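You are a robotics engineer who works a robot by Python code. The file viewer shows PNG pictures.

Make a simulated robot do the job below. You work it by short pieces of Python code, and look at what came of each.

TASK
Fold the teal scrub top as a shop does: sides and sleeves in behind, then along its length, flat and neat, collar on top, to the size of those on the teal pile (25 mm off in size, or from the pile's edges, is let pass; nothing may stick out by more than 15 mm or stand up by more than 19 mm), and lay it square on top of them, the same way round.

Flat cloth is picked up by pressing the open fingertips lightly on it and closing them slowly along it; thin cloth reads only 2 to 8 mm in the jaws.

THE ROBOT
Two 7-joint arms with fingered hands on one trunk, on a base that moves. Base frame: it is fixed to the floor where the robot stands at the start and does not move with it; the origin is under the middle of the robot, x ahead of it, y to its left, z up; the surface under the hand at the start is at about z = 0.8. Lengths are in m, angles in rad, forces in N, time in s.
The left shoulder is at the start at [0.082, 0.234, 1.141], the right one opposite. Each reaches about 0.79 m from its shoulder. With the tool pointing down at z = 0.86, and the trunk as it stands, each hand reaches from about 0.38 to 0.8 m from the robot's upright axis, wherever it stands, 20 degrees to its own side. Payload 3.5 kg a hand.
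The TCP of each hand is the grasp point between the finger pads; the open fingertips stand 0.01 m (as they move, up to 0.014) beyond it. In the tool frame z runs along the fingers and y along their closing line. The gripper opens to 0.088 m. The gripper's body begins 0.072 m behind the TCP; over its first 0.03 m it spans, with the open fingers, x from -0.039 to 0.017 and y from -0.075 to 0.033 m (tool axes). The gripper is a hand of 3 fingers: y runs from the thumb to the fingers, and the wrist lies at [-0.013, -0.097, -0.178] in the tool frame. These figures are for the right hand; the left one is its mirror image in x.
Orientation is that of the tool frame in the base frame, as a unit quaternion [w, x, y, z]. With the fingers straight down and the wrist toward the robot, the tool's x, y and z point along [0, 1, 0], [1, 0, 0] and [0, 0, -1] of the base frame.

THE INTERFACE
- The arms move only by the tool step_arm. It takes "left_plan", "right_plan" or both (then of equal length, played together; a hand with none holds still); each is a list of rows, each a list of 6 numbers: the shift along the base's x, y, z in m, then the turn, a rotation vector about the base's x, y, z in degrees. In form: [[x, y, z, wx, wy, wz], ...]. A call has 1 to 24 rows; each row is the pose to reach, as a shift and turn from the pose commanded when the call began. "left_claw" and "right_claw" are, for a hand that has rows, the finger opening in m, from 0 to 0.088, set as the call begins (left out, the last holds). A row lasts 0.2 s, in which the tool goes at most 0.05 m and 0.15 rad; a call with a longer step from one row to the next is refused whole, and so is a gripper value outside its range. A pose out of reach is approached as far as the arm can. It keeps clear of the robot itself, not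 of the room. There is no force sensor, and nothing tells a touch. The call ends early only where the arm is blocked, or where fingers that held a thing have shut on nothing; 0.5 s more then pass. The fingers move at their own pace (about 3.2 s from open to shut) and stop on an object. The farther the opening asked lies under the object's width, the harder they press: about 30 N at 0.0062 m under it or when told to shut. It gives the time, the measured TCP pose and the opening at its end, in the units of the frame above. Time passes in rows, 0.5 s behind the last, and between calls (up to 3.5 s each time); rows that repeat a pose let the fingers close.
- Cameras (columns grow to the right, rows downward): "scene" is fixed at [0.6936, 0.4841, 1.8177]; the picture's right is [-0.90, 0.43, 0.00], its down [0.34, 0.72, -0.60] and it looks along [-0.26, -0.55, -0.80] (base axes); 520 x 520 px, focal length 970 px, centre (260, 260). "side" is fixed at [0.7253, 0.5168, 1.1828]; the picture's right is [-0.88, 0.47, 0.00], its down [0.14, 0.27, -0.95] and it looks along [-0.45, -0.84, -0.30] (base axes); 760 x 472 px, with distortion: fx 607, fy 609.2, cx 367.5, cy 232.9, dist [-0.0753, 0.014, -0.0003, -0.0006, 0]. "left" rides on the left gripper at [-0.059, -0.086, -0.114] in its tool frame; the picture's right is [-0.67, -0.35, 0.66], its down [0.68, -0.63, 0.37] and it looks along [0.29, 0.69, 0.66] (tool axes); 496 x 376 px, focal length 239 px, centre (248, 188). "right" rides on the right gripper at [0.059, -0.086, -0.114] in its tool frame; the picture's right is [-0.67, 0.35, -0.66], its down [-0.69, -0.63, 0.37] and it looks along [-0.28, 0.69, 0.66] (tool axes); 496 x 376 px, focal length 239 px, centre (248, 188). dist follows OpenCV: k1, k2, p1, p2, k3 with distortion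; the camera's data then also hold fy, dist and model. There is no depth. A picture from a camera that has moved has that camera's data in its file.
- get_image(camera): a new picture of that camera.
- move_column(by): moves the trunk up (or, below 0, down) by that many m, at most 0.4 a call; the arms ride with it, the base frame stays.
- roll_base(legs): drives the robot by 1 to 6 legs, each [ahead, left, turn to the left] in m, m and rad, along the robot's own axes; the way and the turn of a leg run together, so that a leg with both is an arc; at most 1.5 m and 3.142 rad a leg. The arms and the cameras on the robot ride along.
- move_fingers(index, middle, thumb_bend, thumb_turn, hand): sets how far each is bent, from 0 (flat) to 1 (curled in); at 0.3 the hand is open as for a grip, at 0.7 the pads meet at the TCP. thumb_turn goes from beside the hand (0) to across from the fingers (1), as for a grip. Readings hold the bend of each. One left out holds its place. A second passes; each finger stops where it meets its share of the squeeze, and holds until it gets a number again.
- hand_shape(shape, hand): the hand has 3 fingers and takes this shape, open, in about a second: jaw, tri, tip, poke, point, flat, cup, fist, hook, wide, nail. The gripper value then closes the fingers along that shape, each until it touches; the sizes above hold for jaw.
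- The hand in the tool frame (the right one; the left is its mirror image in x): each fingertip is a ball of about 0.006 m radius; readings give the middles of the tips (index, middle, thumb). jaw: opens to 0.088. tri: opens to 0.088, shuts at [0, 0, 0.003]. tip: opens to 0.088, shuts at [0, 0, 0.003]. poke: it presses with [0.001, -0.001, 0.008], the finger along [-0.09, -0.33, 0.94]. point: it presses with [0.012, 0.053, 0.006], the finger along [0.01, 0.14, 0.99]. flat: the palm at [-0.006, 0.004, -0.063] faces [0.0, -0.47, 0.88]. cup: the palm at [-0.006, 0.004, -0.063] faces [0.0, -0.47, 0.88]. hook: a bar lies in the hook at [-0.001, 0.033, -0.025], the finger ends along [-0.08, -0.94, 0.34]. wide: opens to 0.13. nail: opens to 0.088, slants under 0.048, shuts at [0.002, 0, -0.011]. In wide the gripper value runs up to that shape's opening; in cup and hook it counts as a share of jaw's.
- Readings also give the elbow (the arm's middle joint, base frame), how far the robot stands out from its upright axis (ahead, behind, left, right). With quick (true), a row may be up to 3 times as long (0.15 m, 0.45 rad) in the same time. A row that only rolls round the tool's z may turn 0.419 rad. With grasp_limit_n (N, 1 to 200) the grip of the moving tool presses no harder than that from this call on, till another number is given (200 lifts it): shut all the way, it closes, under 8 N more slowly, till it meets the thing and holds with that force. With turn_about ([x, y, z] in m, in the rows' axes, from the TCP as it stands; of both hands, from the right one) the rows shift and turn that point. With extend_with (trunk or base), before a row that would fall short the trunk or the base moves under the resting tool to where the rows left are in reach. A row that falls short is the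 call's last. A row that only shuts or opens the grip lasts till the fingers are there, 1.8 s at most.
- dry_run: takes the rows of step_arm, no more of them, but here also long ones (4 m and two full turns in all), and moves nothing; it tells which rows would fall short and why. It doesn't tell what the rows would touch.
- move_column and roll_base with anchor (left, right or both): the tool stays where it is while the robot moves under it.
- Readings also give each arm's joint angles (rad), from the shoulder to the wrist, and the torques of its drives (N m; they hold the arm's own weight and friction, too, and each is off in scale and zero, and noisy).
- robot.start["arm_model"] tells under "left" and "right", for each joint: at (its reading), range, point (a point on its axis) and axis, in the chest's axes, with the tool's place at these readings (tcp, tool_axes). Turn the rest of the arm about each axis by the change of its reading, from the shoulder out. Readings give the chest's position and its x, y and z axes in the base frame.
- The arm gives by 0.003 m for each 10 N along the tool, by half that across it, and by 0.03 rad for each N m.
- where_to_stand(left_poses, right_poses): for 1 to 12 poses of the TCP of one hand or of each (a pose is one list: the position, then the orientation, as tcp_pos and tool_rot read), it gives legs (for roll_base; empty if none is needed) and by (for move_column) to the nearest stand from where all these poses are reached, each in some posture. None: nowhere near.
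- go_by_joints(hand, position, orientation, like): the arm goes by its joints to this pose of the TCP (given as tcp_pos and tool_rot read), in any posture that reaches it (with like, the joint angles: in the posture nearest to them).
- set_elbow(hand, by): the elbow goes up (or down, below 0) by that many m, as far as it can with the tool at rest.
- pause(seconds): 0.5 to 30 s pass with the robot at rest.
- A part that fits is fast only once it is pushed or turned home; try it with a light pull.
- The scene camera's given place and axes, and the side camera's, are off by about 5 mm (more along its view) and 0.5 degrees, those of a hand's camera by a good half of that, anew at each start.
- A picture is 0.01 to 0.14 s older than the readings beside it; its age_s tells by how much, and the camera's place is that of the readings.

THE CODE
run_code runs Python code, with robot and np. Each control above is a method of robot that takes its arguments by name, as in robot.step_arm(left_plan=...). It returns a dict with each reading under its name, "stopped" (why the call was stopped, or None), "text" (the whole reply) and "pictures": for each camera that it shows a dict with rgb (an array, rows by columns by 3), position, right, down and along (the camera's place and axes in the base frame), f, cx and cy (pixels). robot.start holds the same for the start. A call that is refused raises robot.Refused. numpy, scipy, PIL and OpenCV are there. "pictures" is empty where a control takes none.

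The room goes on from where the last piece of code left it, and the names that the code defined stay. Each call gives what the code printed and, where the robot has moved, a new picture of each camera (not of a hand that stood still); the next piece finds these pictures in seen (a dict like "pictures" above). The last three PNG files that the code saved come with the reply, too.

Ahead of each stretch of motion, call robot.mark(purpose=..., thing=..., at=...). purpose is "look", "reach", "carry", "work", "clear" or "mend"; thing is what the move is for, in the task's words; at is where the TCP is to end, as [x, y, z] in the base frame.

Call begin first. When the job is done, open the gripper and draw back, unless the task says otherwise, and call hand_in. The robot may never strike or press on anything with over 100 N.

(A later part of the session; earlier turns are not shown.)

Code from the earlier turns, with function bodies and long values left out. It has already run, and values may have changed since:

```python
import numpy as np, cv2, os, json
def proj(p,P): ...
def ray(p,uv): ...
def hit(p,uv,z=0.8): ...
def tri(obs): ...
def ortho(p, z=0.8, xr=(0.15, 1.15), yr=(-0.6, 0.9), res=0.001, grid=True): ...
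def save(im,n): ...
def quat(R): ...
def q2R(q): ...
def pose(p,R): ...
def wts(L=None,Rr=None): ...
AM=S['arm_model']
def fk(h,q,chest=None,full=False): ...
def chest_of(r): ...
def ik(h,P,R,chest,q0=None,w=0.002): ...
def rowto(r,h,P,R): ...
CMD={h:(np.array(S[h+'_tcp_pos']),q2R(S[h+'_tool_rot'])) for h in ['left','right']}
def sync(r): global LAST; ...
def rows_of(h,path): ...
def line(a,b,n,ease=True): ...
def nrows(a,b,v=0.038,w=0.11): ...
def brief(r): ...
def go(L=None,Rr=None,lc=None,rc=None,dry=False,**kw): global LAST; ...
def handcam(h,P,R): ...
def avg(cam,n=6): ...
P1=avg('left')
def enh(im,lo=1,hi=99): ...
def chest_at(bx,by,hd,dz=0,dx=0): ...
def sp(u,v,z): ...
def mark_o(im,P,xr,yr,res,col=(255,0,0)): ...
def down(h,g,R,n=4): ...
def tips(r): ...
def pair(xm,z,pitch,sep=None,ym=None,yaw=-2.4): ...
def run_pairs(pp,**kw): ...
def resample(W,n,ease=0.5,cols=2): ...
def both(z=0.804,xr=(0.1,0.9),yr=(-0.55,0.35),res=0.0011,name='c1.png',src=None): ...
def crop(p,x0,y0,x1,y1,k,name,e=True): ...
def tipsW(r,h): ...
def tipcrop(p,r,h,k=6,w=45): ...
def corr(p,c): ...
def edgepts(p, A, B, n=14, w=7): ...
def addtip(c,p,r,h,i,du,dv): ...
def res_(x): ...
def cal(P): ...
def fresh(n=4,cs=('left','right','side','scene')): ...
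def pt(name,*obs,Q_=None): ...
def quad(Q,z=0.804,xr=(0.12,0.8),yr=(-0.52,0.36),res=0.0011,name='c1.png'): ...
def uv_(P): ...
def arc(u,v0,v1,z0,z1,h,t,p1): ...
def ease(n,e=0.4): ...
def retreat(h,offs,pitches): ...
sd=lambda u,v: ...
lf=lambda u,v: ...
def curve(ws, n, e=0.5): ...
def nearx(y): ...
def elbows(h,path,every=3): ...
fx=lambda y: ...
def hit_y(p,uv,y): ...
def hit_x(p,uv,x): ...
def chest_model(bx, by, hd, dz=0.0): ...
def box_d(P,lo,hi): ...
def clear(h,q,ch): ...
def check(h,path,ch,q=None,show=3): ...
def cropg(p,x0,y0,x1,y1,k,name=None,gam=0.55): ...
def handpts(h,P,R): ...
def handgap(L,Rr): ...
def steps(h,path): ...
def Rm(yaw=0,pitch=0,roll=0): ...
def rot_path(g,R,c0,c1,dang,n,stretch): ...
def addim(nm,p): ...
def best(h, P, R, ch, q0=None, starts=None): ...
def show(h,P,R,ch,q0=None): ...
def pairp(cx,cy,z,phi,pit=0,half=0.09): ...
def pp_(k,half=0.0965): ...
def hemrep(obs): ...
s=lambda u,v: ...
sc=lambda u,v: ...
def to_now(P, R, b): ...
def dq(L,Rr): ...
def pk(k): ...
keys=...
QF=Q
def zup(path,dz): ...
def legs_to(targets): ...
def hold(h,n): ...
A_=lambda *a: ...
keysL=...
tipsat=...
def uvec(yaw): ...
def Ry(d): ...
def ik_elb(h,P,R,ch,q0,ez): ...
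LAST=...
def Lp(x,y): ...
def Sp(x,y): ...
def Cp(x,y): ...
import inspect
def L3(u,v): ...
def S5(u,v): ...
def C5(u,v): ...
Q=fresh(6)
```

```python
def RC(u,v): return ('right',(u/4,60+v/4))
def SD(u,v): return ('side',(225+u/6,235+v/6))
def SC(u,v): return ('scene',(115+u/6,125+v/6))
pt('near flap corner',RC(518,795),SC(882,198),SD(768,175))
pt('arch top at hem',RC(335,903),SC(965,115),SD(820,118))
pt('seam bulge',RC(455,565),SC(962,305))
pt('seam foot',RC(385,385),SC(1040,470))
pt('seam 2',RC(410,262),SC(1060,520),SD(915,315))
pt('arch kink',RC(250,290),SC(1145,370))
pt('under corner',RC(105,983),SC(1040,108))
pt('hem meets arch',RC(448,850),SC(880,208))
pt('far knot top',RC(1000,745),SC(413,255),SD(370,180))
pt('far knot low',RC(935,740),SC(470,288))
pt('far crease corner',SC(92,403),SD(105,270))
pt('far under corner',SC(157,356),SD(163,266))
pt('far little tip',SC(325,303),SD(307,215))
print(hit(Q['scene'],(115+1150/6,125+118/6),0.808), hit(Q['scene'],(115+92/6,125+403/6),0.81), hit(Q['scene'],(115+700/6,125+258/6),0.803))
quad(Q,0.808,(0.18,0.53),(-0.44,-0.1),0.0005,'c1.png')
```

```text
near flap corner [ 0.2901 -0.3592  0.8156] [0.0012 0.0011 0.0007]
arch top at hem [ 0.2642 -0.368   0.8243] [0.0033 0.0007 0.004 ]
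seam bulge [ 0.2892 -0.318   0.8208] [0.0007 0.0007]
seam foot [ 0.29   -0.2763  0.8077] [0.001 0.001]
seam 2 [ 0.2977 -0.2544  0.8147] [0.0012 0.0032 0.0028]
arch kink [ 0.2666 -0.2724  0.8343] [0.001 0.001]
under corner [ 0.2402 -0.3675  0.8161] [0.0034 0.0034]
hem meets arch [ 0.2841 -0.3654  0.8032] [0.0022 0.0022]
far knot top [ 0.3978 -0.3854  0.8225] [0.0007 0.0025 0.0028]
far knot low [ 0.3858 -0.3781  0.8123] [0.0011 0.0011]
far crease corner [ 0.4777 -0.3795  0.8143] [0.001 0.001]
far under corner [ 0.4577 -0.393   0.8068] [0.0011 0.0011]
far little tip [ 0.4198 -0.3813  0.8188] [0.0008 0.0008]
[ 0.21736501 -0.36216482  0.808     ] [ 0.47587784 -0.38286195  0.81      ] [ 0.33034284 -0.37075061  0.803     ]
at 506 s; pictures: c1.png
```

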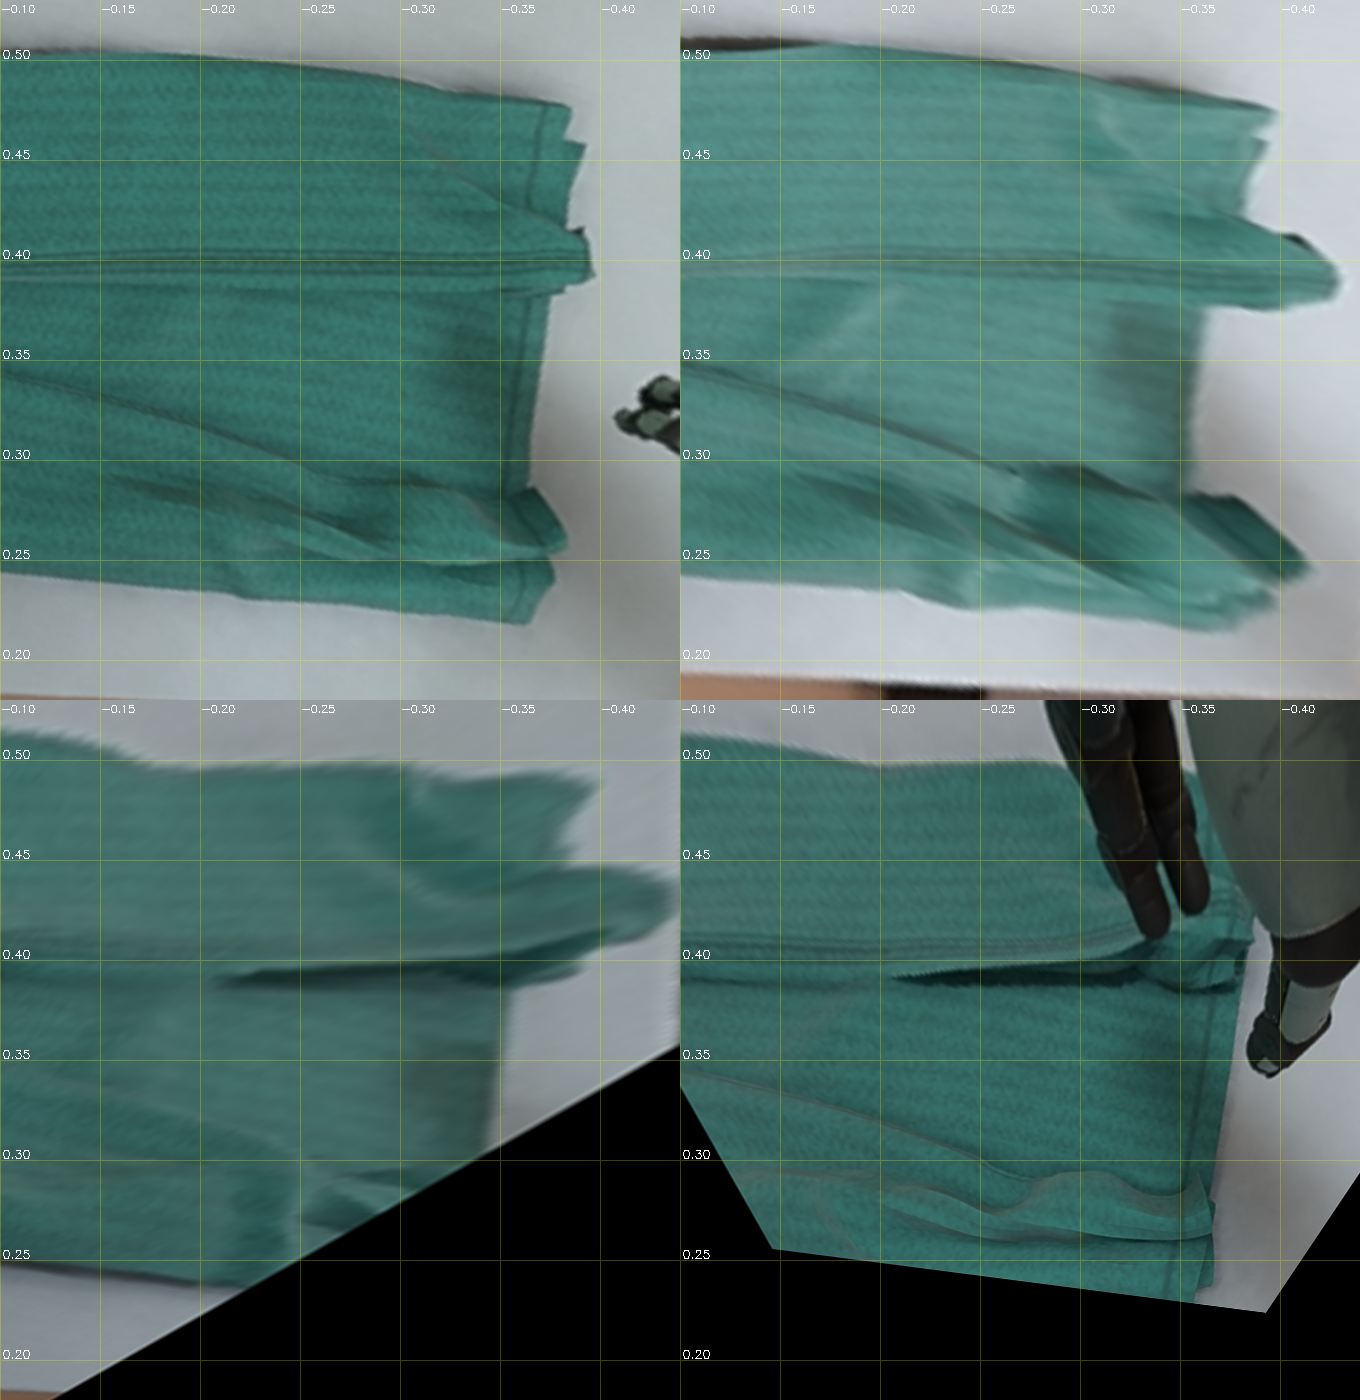

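```python
import time
t0=time.time()
def best_ik(h,P,R,ch,seeds):
    b=None
    for q0 in seeds:
        q,e,ea=ik(h,P,R,ch,q0=np.array(q0,float))
        if b is None or e+0.1*ea<b[1]+0.1*b[2]: b=(q,e,ea)
        if e<0.001 and ea<0.01: break
    return b
print(ik('left',A_(0.5,0.3,0.9),Rm(0,0),chest_of(LAST)))
# wrist reach
def shoulder(h,ch):
    s=np.array(AM[h]['point'][1]); return ch[0]+ch[1]@s
for h in ['left','right']:
    q=np.array(LAST[h+'_joint angles'],float); q[3]=0.035
    P,T,pts=fk(h,q,chest_of(LAST),full=True)
    print(h,[np.round(p,3) for p in pts],np.round(P,3))
    print('arm',np.linalg.norm(pts[5]-pts[1]),np.linalg.norm(P-pts[5]))
for b in [(-0.03,0.06,12),(-0.015,0.075,0),(-0.04,0.05,20)]:
  for dz in [0,-0.05,-0.1,-0.15,-0.2]:
    ch=chest_model(b[0],b[1],np.radians(b[2]),dz)
    out=[]
    for h,y in [('left',0.585),('right',0.365)]:
        s=shoulder(h,ch); 
        out.append(round(s[0]+np.sqrt(max(0,0.775**2-(y-s[1])**2-(1.13-s[2])**2)),3))
    print(b,dz,out,np.round(shoulder('left',ch),3))
print(time.time()-t0)
```

```text
(array([ 1.10120783,  1.50869321, -1.00624706,  1.81406051,  1.42498348,
       -1.06413015,  1.09250563]), np.float64(4.069800040362777e-05), np.float64(0.021551400663702622))
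left [array([-0.004,  0.119,  1.102]), array([0.021, 0.181, 1.115]), array([0.031, 0.267, 1.141]), array([0.081, 0.467, 1.193]), array([0.066, 0.556, 1.227]), array([0.093, 0.74 , 1.28 ]), array([0.097, 0.794, 1.267])] [0.104 0.927 1.201]
arm 0.5878744478413177 0.20296560253330634
right [array([-0.017, -0.226,  1.103]), array([ 0.005, -0.288,  1.121]), array([ 0.008, -0.374,  1.147]), array([ 0.044, -0.578,  1.198]), array([ 0.024, -0.664,  1.234]), array([ 0.039, -0.85 ,  1.288]), array([ 0.03 , -0.904,  1.282])] [ 0.01  -1.044  1.235]
arm 0.5880353773893389 0.20284256516669816
(-0.03, 0.06, 12) 0 [np.float64(0.725), np.float64(0.664)] [0.002 0.306 1.14 ]
(-0.03, 0.06, 12) -0.05 [np.float64(0.74), np.float64(0.678)] [0.017 0.309 1.088]
(-0.03, 0.06, 12) -0.1 [np.float64(0.751), np.float64(0.687)] [0.031 0.313 1.035]
(-0.03, 0.06, 12) -0.15 [np.float64(0.757), np.float64(0.691)] [0.046 0.316 0.982]
(-0.03, 0.06, 12) -0.2 [np.float64(0.76), np.float64(0.689)] [0.06  0.319 0.929]
(-0.015, 0.075, 0) 0 [np.float64(0.792), np.float64(0.626)] [0.068 0.309 1.14 ]
(-0.015, 0.075, 0) -0.05 [np.float64(0.806), np.float64(0.637)] [0.083 0.309 1.088]
(-0.015, 0.075, 0) -0.1 [np.float64(0.816), np.float64(0.644)] [0.098 0.309 1.035]
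(-0.015, 0.075, 0) -0.15 [np.float64(0.821), np.float64(0.645)] [0.112 0.309 0.982]
(-0.015, 0.075, 0) -0.2 [np.float64(0.823), np.float64(0.641)] [0.127 0.309 0.929]
(-0.04, 0.05, 20) 0 [np.float64(0.677), np.float64(0.691)] [-0.043  0.298  1.14 ]
(-0.04, 0.05, 20) -0.05 [np.float64(0.692), np.float64(0.706)] [-0.028  0.304  1.088]
(-0.04, 0.05, 20) -0.1 [np.float64(0.703), np.float64(0.716)] [-0.014  0.309  1.035]
(-0.04, 0.05, 20) -0.15 [np.float64(0.71), np.float64(0.721)] [-0.001  0.314  0.982]
(-0.04, 0.05, 20) -0.2 [np.float64(0.713), np.float64(0.721)] [0.013 0.319 0.929]
0.04713702201843262
at 506 s; pictures: none, as the robot has not moved
```

```python
Rp=Rm(4,-22)
g=A_(0.283,-0.325,0.8215)
ws=[CMD['right'],(A_(0.312,-0.338,0.862),Rm(15,-14)),(g+A_(0.008,0,0.014),Rp),(g,Rp)]
pin=curve(ws,9,0.5)
print(dq(None,pin)); print(steps('right',pin)); check('right',pin,chest_of(LAST),show=4)
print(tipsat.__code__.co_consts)
for w_ in [0.032,0.0]:
    for nm,t in [('idx',(0.005,w_/2+0.006,0.003)),('mid',(-0.009,w_/2+0.006,0.003)),('th',(0,-w_/2-0.006,0.003))]:
        print(w_,nm,np.round(g+Rp@np.array(t),4))
```

```text
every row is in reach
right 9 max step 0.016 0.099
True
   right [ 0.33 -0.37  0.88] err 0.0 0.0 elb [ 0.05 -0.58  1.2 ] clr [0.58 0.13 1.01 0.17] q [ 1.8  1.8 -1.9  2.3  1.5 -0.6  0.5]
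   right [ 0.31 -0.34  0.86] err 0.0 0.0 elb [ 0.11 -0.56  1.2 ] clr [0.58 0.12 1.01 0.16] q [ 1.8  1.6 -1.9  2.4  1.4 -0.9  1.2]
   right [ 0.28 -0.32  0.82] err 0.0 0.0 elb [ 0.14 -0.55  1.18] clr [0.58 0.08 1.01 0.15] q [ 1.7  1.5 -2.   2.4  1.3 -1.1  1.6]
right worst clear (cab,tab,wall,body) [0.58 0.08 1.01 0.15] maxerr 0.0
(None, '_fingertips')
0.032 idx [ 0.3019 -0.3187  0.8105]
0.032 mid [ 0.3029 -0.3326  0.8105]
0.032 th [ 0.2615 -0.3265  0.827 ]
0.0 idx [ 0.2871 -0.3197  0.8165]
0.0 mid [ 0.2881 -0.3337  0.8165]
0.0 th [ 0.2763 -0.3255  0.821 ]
at 506 s; pictures: scene, side
```

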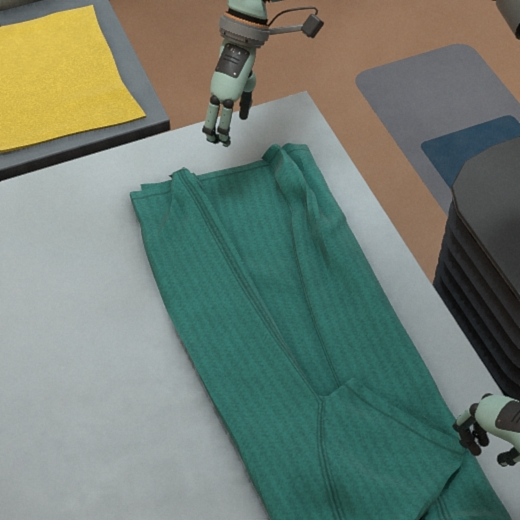

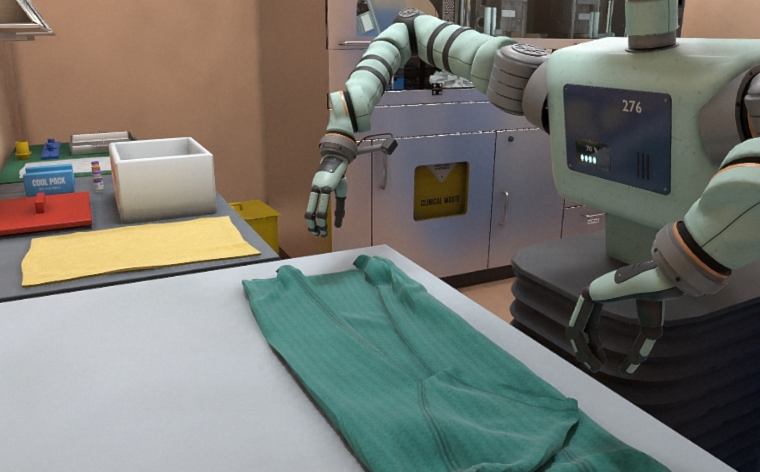

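```python
Lp=line(CMD['left'],(A_(0.45,0.0,0.91),Rm(-82,4)),9)
print(dq(Lp,pin)); print(steps('left',Lp)); check('left',Lp,chest_of(LAST),show=4)
robot.mark(purpose='reach',thing='near side flap of the scrub top, at the hem',at=[0.283,-0.325,0.8215])
r=go(Lp,pin,lc=0.036,rc=0.032)
Q=fresh(3)
cropg(Q['right'],60,80,400,376,4,'c1.png',0.6)
cropg(Q['side'],290,215,450,325,8,'c2.png',0.6)
cropg(Q['scene'],220,115,360,245,8,'c3.png',0.6)
```

```text
every row is in reach
left 9 max step 0.033 0.04
True
   left [0.3  0.16 0.9 ] err 0.0 0.0 elb [0.1  0.46 1.19] clr [0.1  0.14 0.26 0.17] q [ 1.5  1.8 -1.6  2.4  1.9 -0.6 -0.2]
   left [0.38 0.08 0.9 ] err 0.0 0.0 elb [0.21 0.41 1.16] clr [0.11 0.15 0.31 0.15] q [ 1.6  1.4 -1.5  2.1  2.  -0.7 -0.2]
   left [0.45 0.   0.91] err 0.0 0.0 elb [0.28 0.34 1.13] clr [0.13 0.15 0.38 0.12] q [ 1.6  1.  -1.4  1.7  2.2 -0.9 -0.4]
left worst clear (cab,tab,wall,body) [0.1  0.14 0.26 0.12] maxerr 0.0
stopped: None t 508.4
  left [4.499e-01 6.000e-04 9.094e-01] w 0.0359 q [ 1.62  1.04 -1.45  1.71  2.25 -0.84 -0.38] elb [0.279, 0.338, 1.14] tq [12.02, 3.56, 5.88, -0.47, 0.25, 0.24, -0.03]
  right [ 0.2827 -0.3236  0.8217] w 0.031 q [ 1.75  1.49 -2.    2.37  1.34 -1.06  1.59] elb [0.145, -0.548, 1.186] tq [7.79, 2.75, 4.97, 0.22, -0.07, 0.04, -0.13]
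  base [-0.0764, -0.0498, -0.04] chest [-0.0452, -0.053, 1.1089] [0.9811, -0.0369, -0.1901] [-0.189, 0.266] [0.57, 0.24, 0.47, 0.56]
at 508 s; pictures: scene, right, left, side, c1.png, c2.png, c3.png
```

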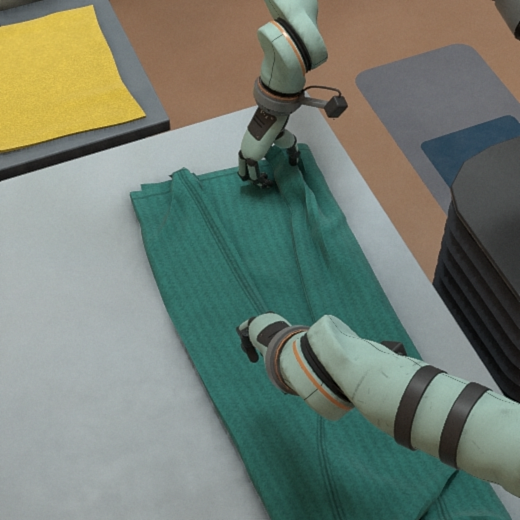

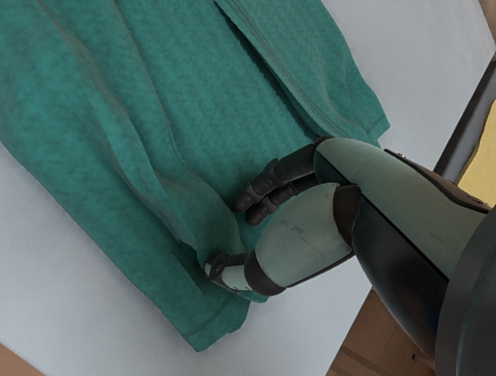

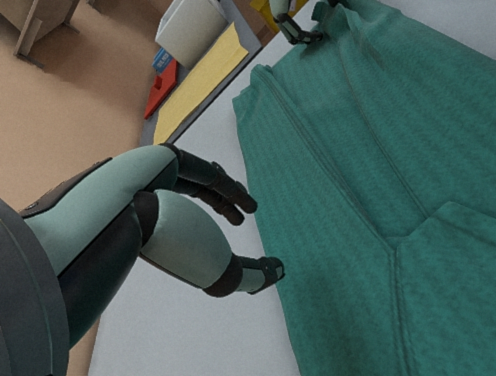

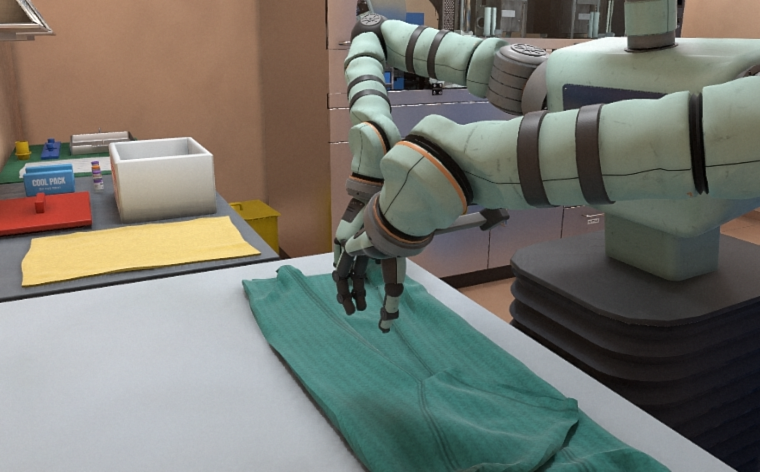

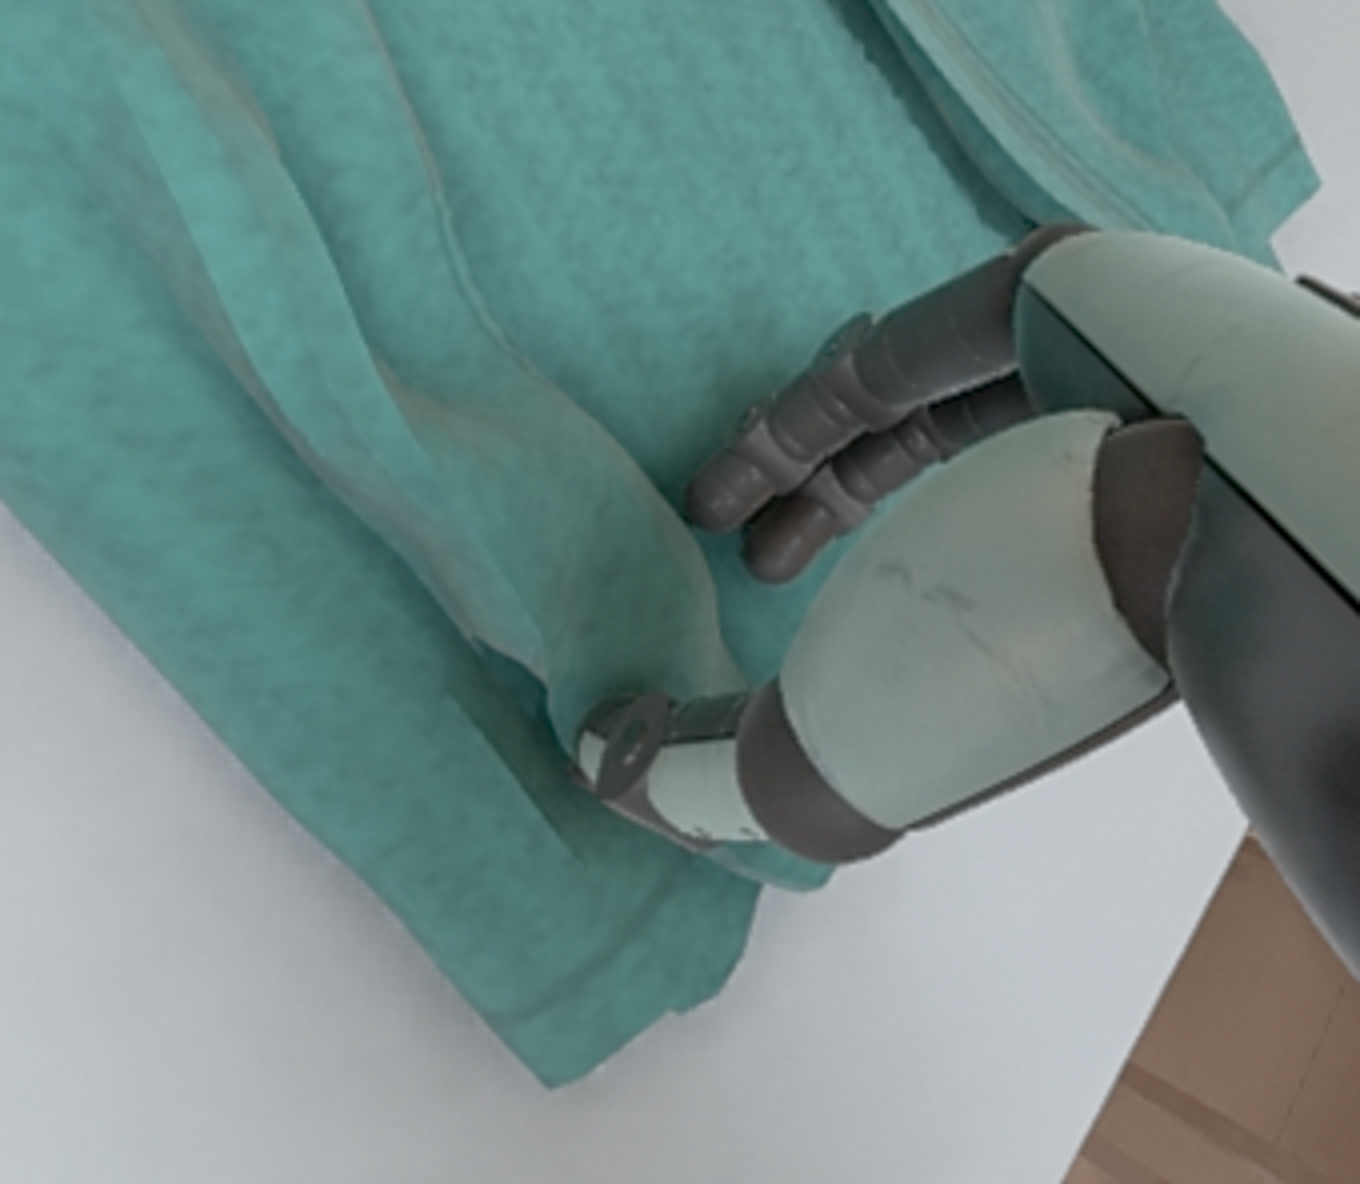

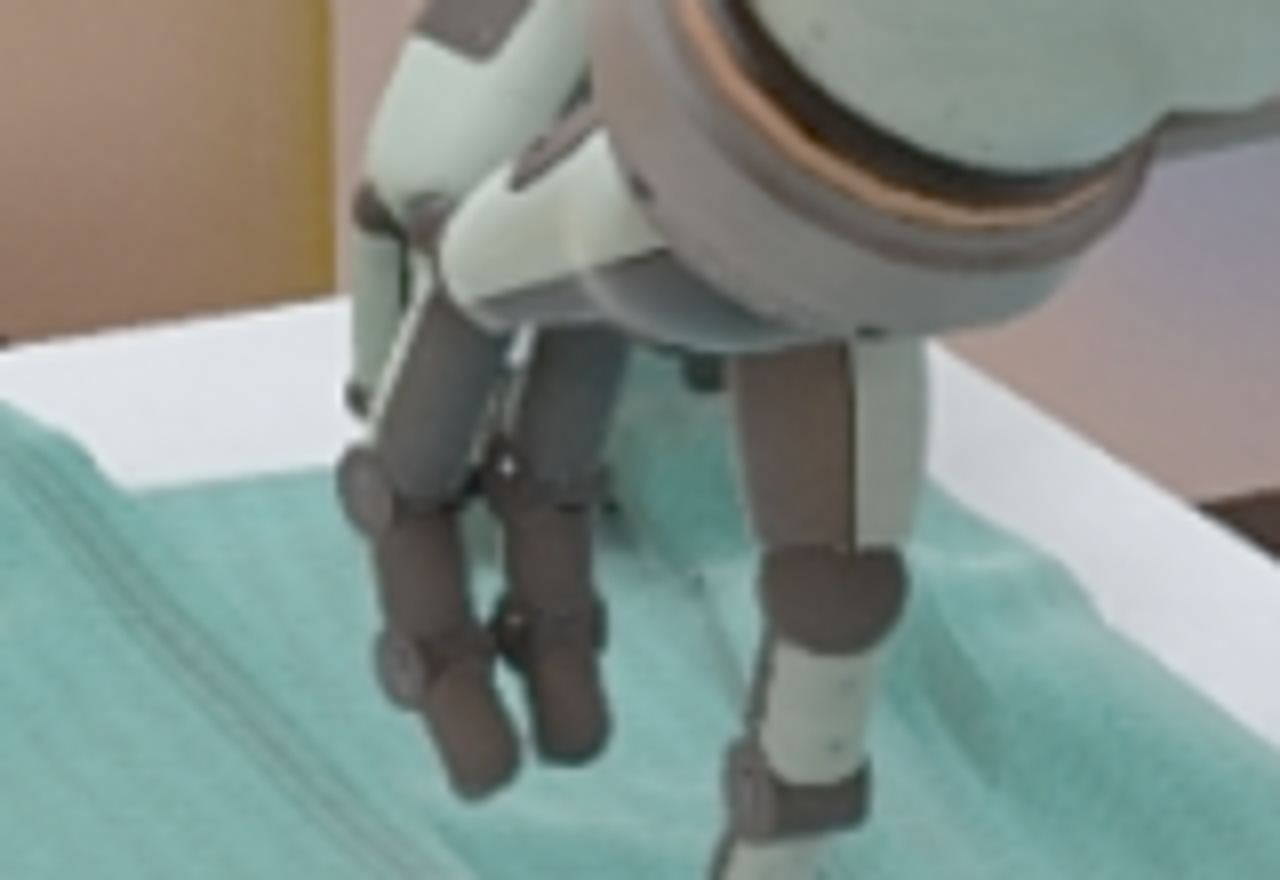

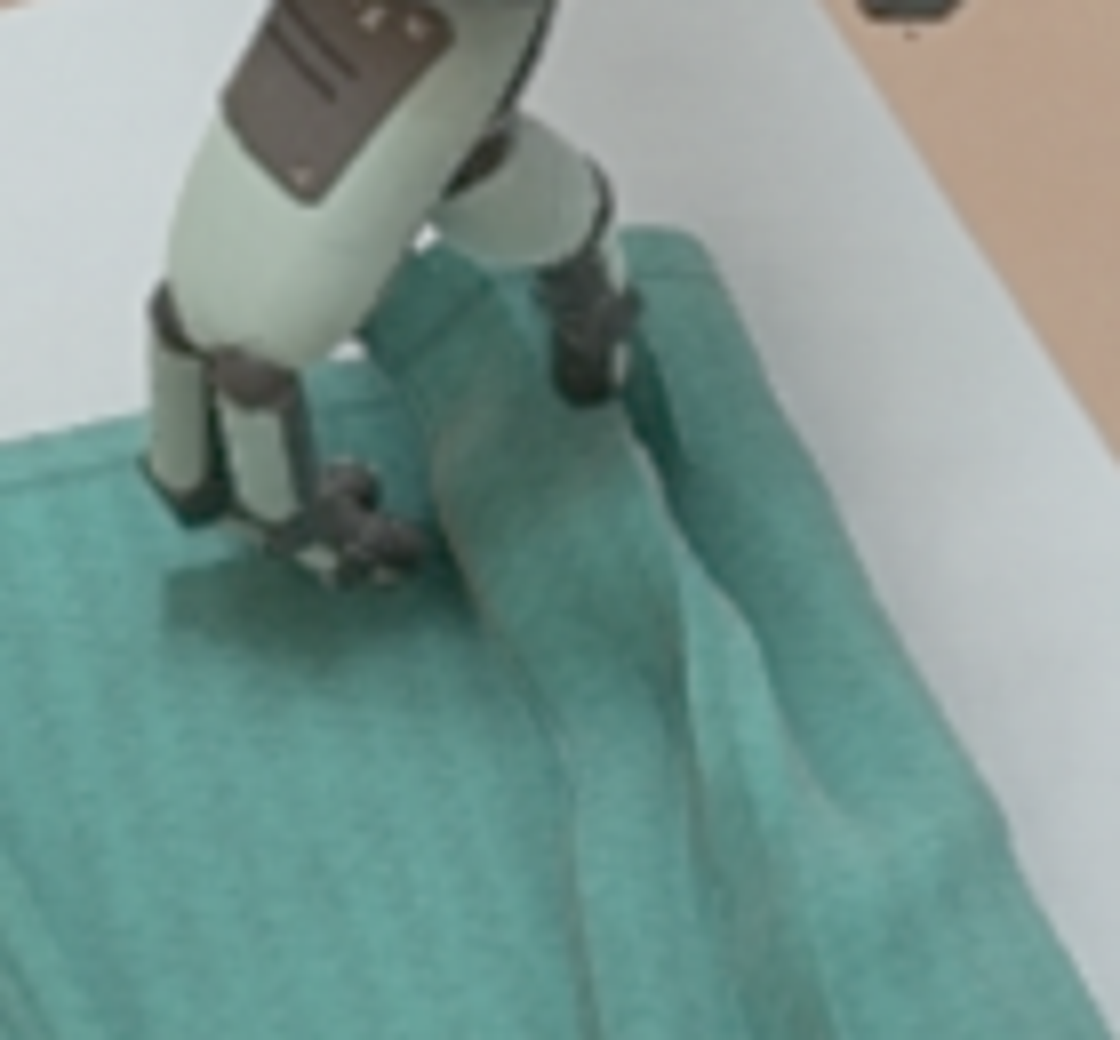

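```python
robot.mark(purpose='work',thing='near side flap of the scrub top (draw it flat)',at=[0.318,-0.326,0.82])
g2=g+A_(-0.003,0,-0.001)
cl=[(g+(g2-g)*min(1,k/3),Rp) for k in range(1,8)]
r=go(None,cl,rc=0.0)
print(tips(r))
Q=fresh(3)
cropg(Q['right'],60,80,400,376,4,'c1.png',0.6)
cropg(Q['scene'],220,115,360,245,8,'c3.png',0.6)
```

```text
stopped: None t 510.3
  left [4.500e-01 7.000e-04 9.089e-01] w 0.0359 q [ 1.62  1.04 -1.45  1.71  2.24 -0.84 -0.38] elb [0.279, 0.338, 1.14] tq [12.38, 3.27, 5.86, -0.66, 0.29, 0.18, -0.01]
  right [ 0.2805 -0.3239  0.8206] w 0.0 q [ 1.74  1.5  -2.    2.38  1.33 -1.06  1.59] elb [0.144, -0.549, 1.185] tq [7.3, 2.64, 4.76, 0.65, -0.09, -0.04, -0.1]
  base [-0.0764, -0.0498, -0.04] chest [-0.045, -0.0531, 1.1088] [0.981, -0.0369, -0.1904] [-0.189, 0.266] [0.57, 0.24, 0.47, 0.56]
left [[-0.0045, 0.0232, 0.003], [0.0086, 0.0236, 0.0025], [-0.0002, -0.0245, 0.0022]] [0.54, 0.54, 0.54, 1.0] [-0.04  0.27 -0.09] [ 0.      0.0007 -0.0011]
right [[0.0052, 0.0019, 0.0023], [-0.0095, 0.002, 0.0042], [-0.0002, -0.0083, 0.0025]] [0.7, 0.71, 0.7, 1.0] [0.15 0.2  0.18] [0.0005 0.0011 0.0001]
None
at 511 s; pictures: scene, right, side, c1.png, c3.png
```

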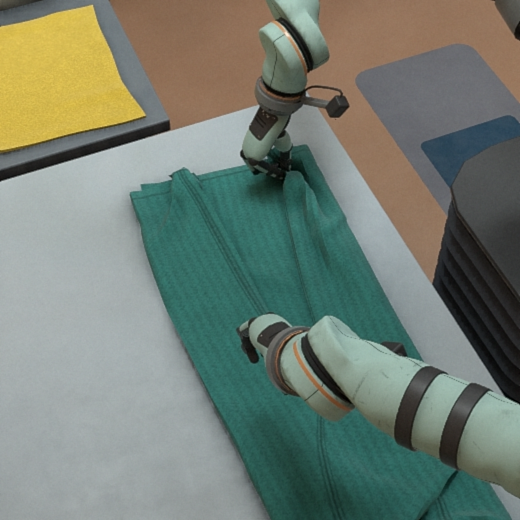

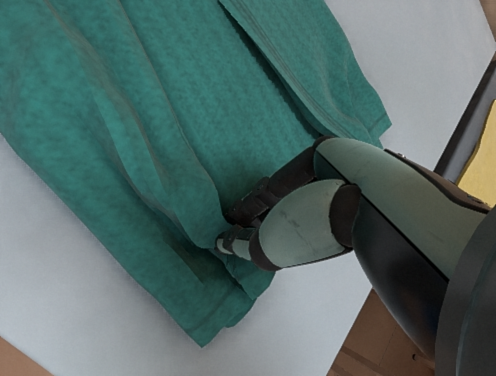

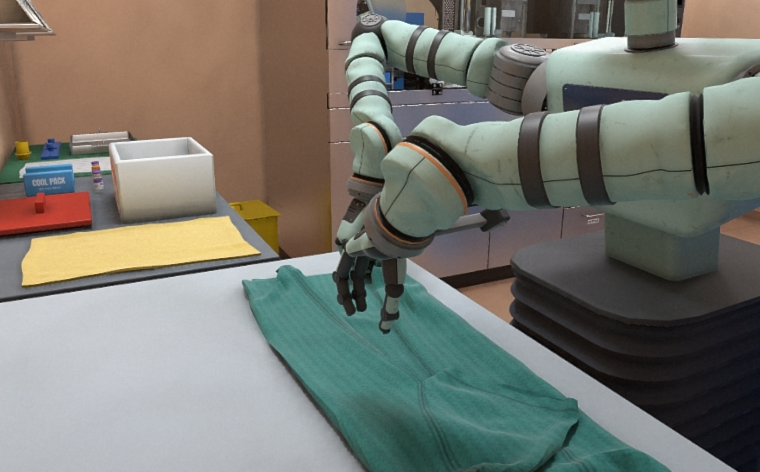

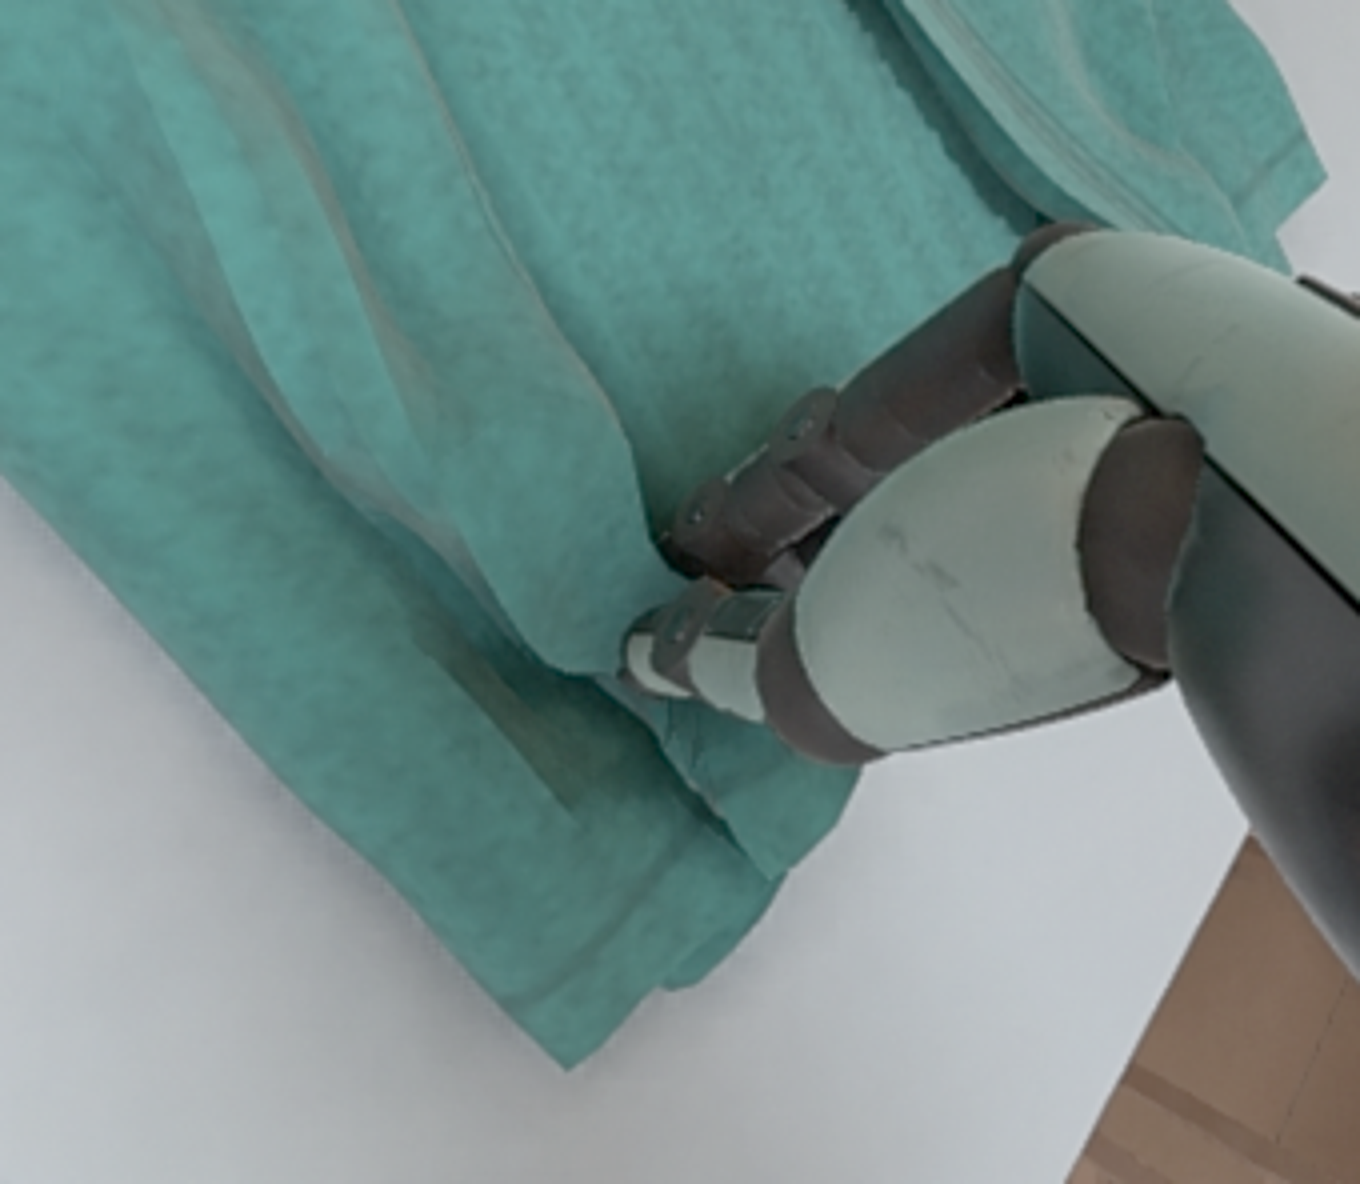

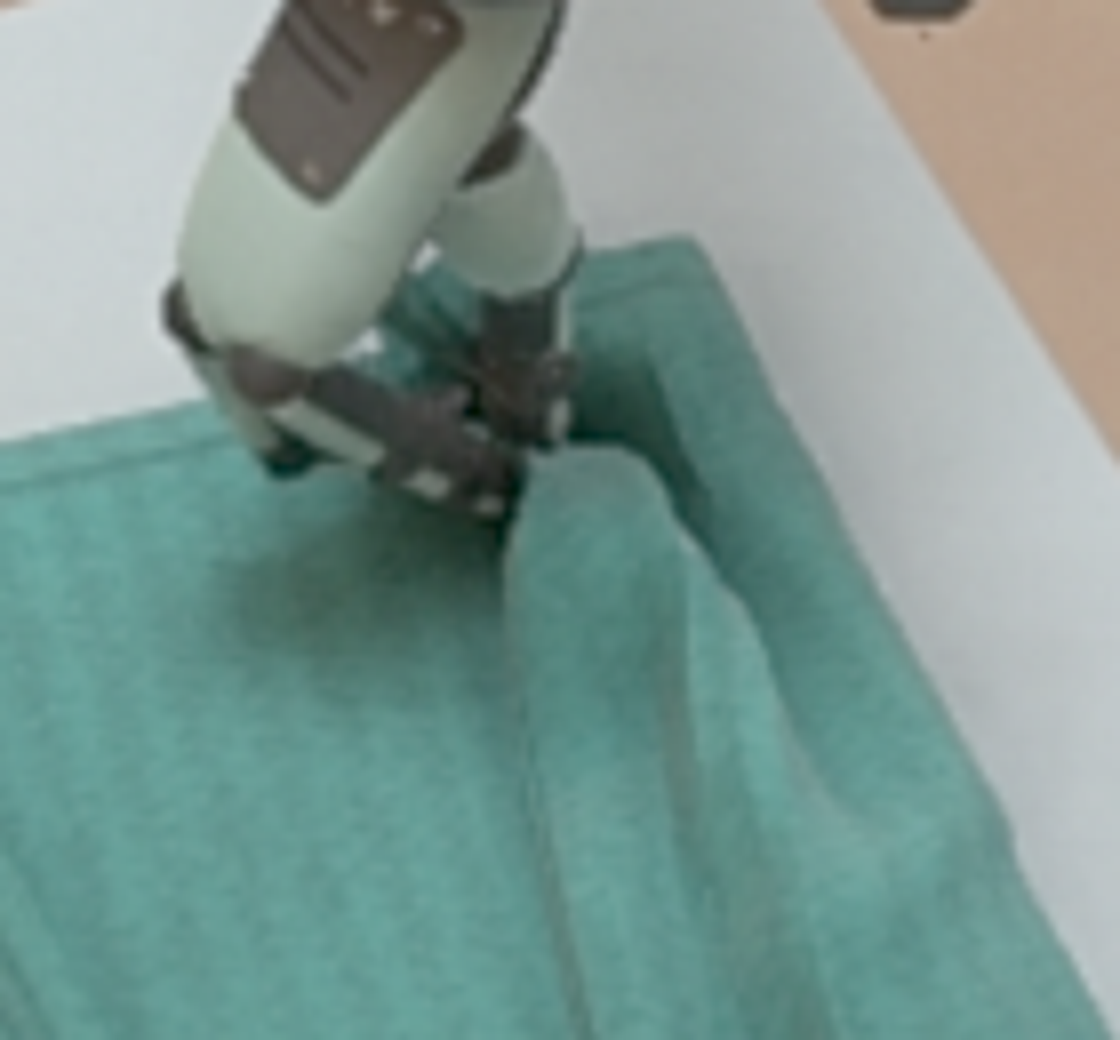

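```python
Rq=Rm(0,-26)
pl=curve([CMD['right'],(A_(0.300,-0.327,0.8245),Rm(2,-24)),(A_(0.321,-0.331,0.8205),Rq)],6,0.5)
print(dq(None,pl))
r=go(None,pl)
Q=fresh(3)
cropg(Q['right'],60,80,400,376,4,'c1.png',0.6)
cropg(Q['scene'],200,115,360,265,8,'c3.png',0.6)
```

```text
every row is in reach
stopped: None t 512.6
  left [4.50e-01 7.00e-04 9.09e-01] w 0.0359 q [ 1.62  1.04 -1.45  1.71  2.24 -0.84 -0.38] elb [0.279, 0.339, 1.14] tq [12.07, 3.31, 5.92, -0.8, 0.32, 0.18, 0.0]
  right [ 0.3212 -0.33    0.8208] w 0.0 q [ 1.77  1.41 -1.98  2.18  1.55 -1.05  1.48] elb [0.168, -0.535, 1.1861] tq [8.56, 2.58, 5.41, -0.1, -0.11, 0.03, -0.05]
  base [-0.0764, -0.0498, -0.04] chest [-0.0449, -0.0531, 1.1088] [0.981, -0.0369, -0.1905] [-0.189, 0.266] [0.57, 0.24, 0.47, 0.55]
at 513 s; pictures: scene, right, side, c1.png, c3.png
```

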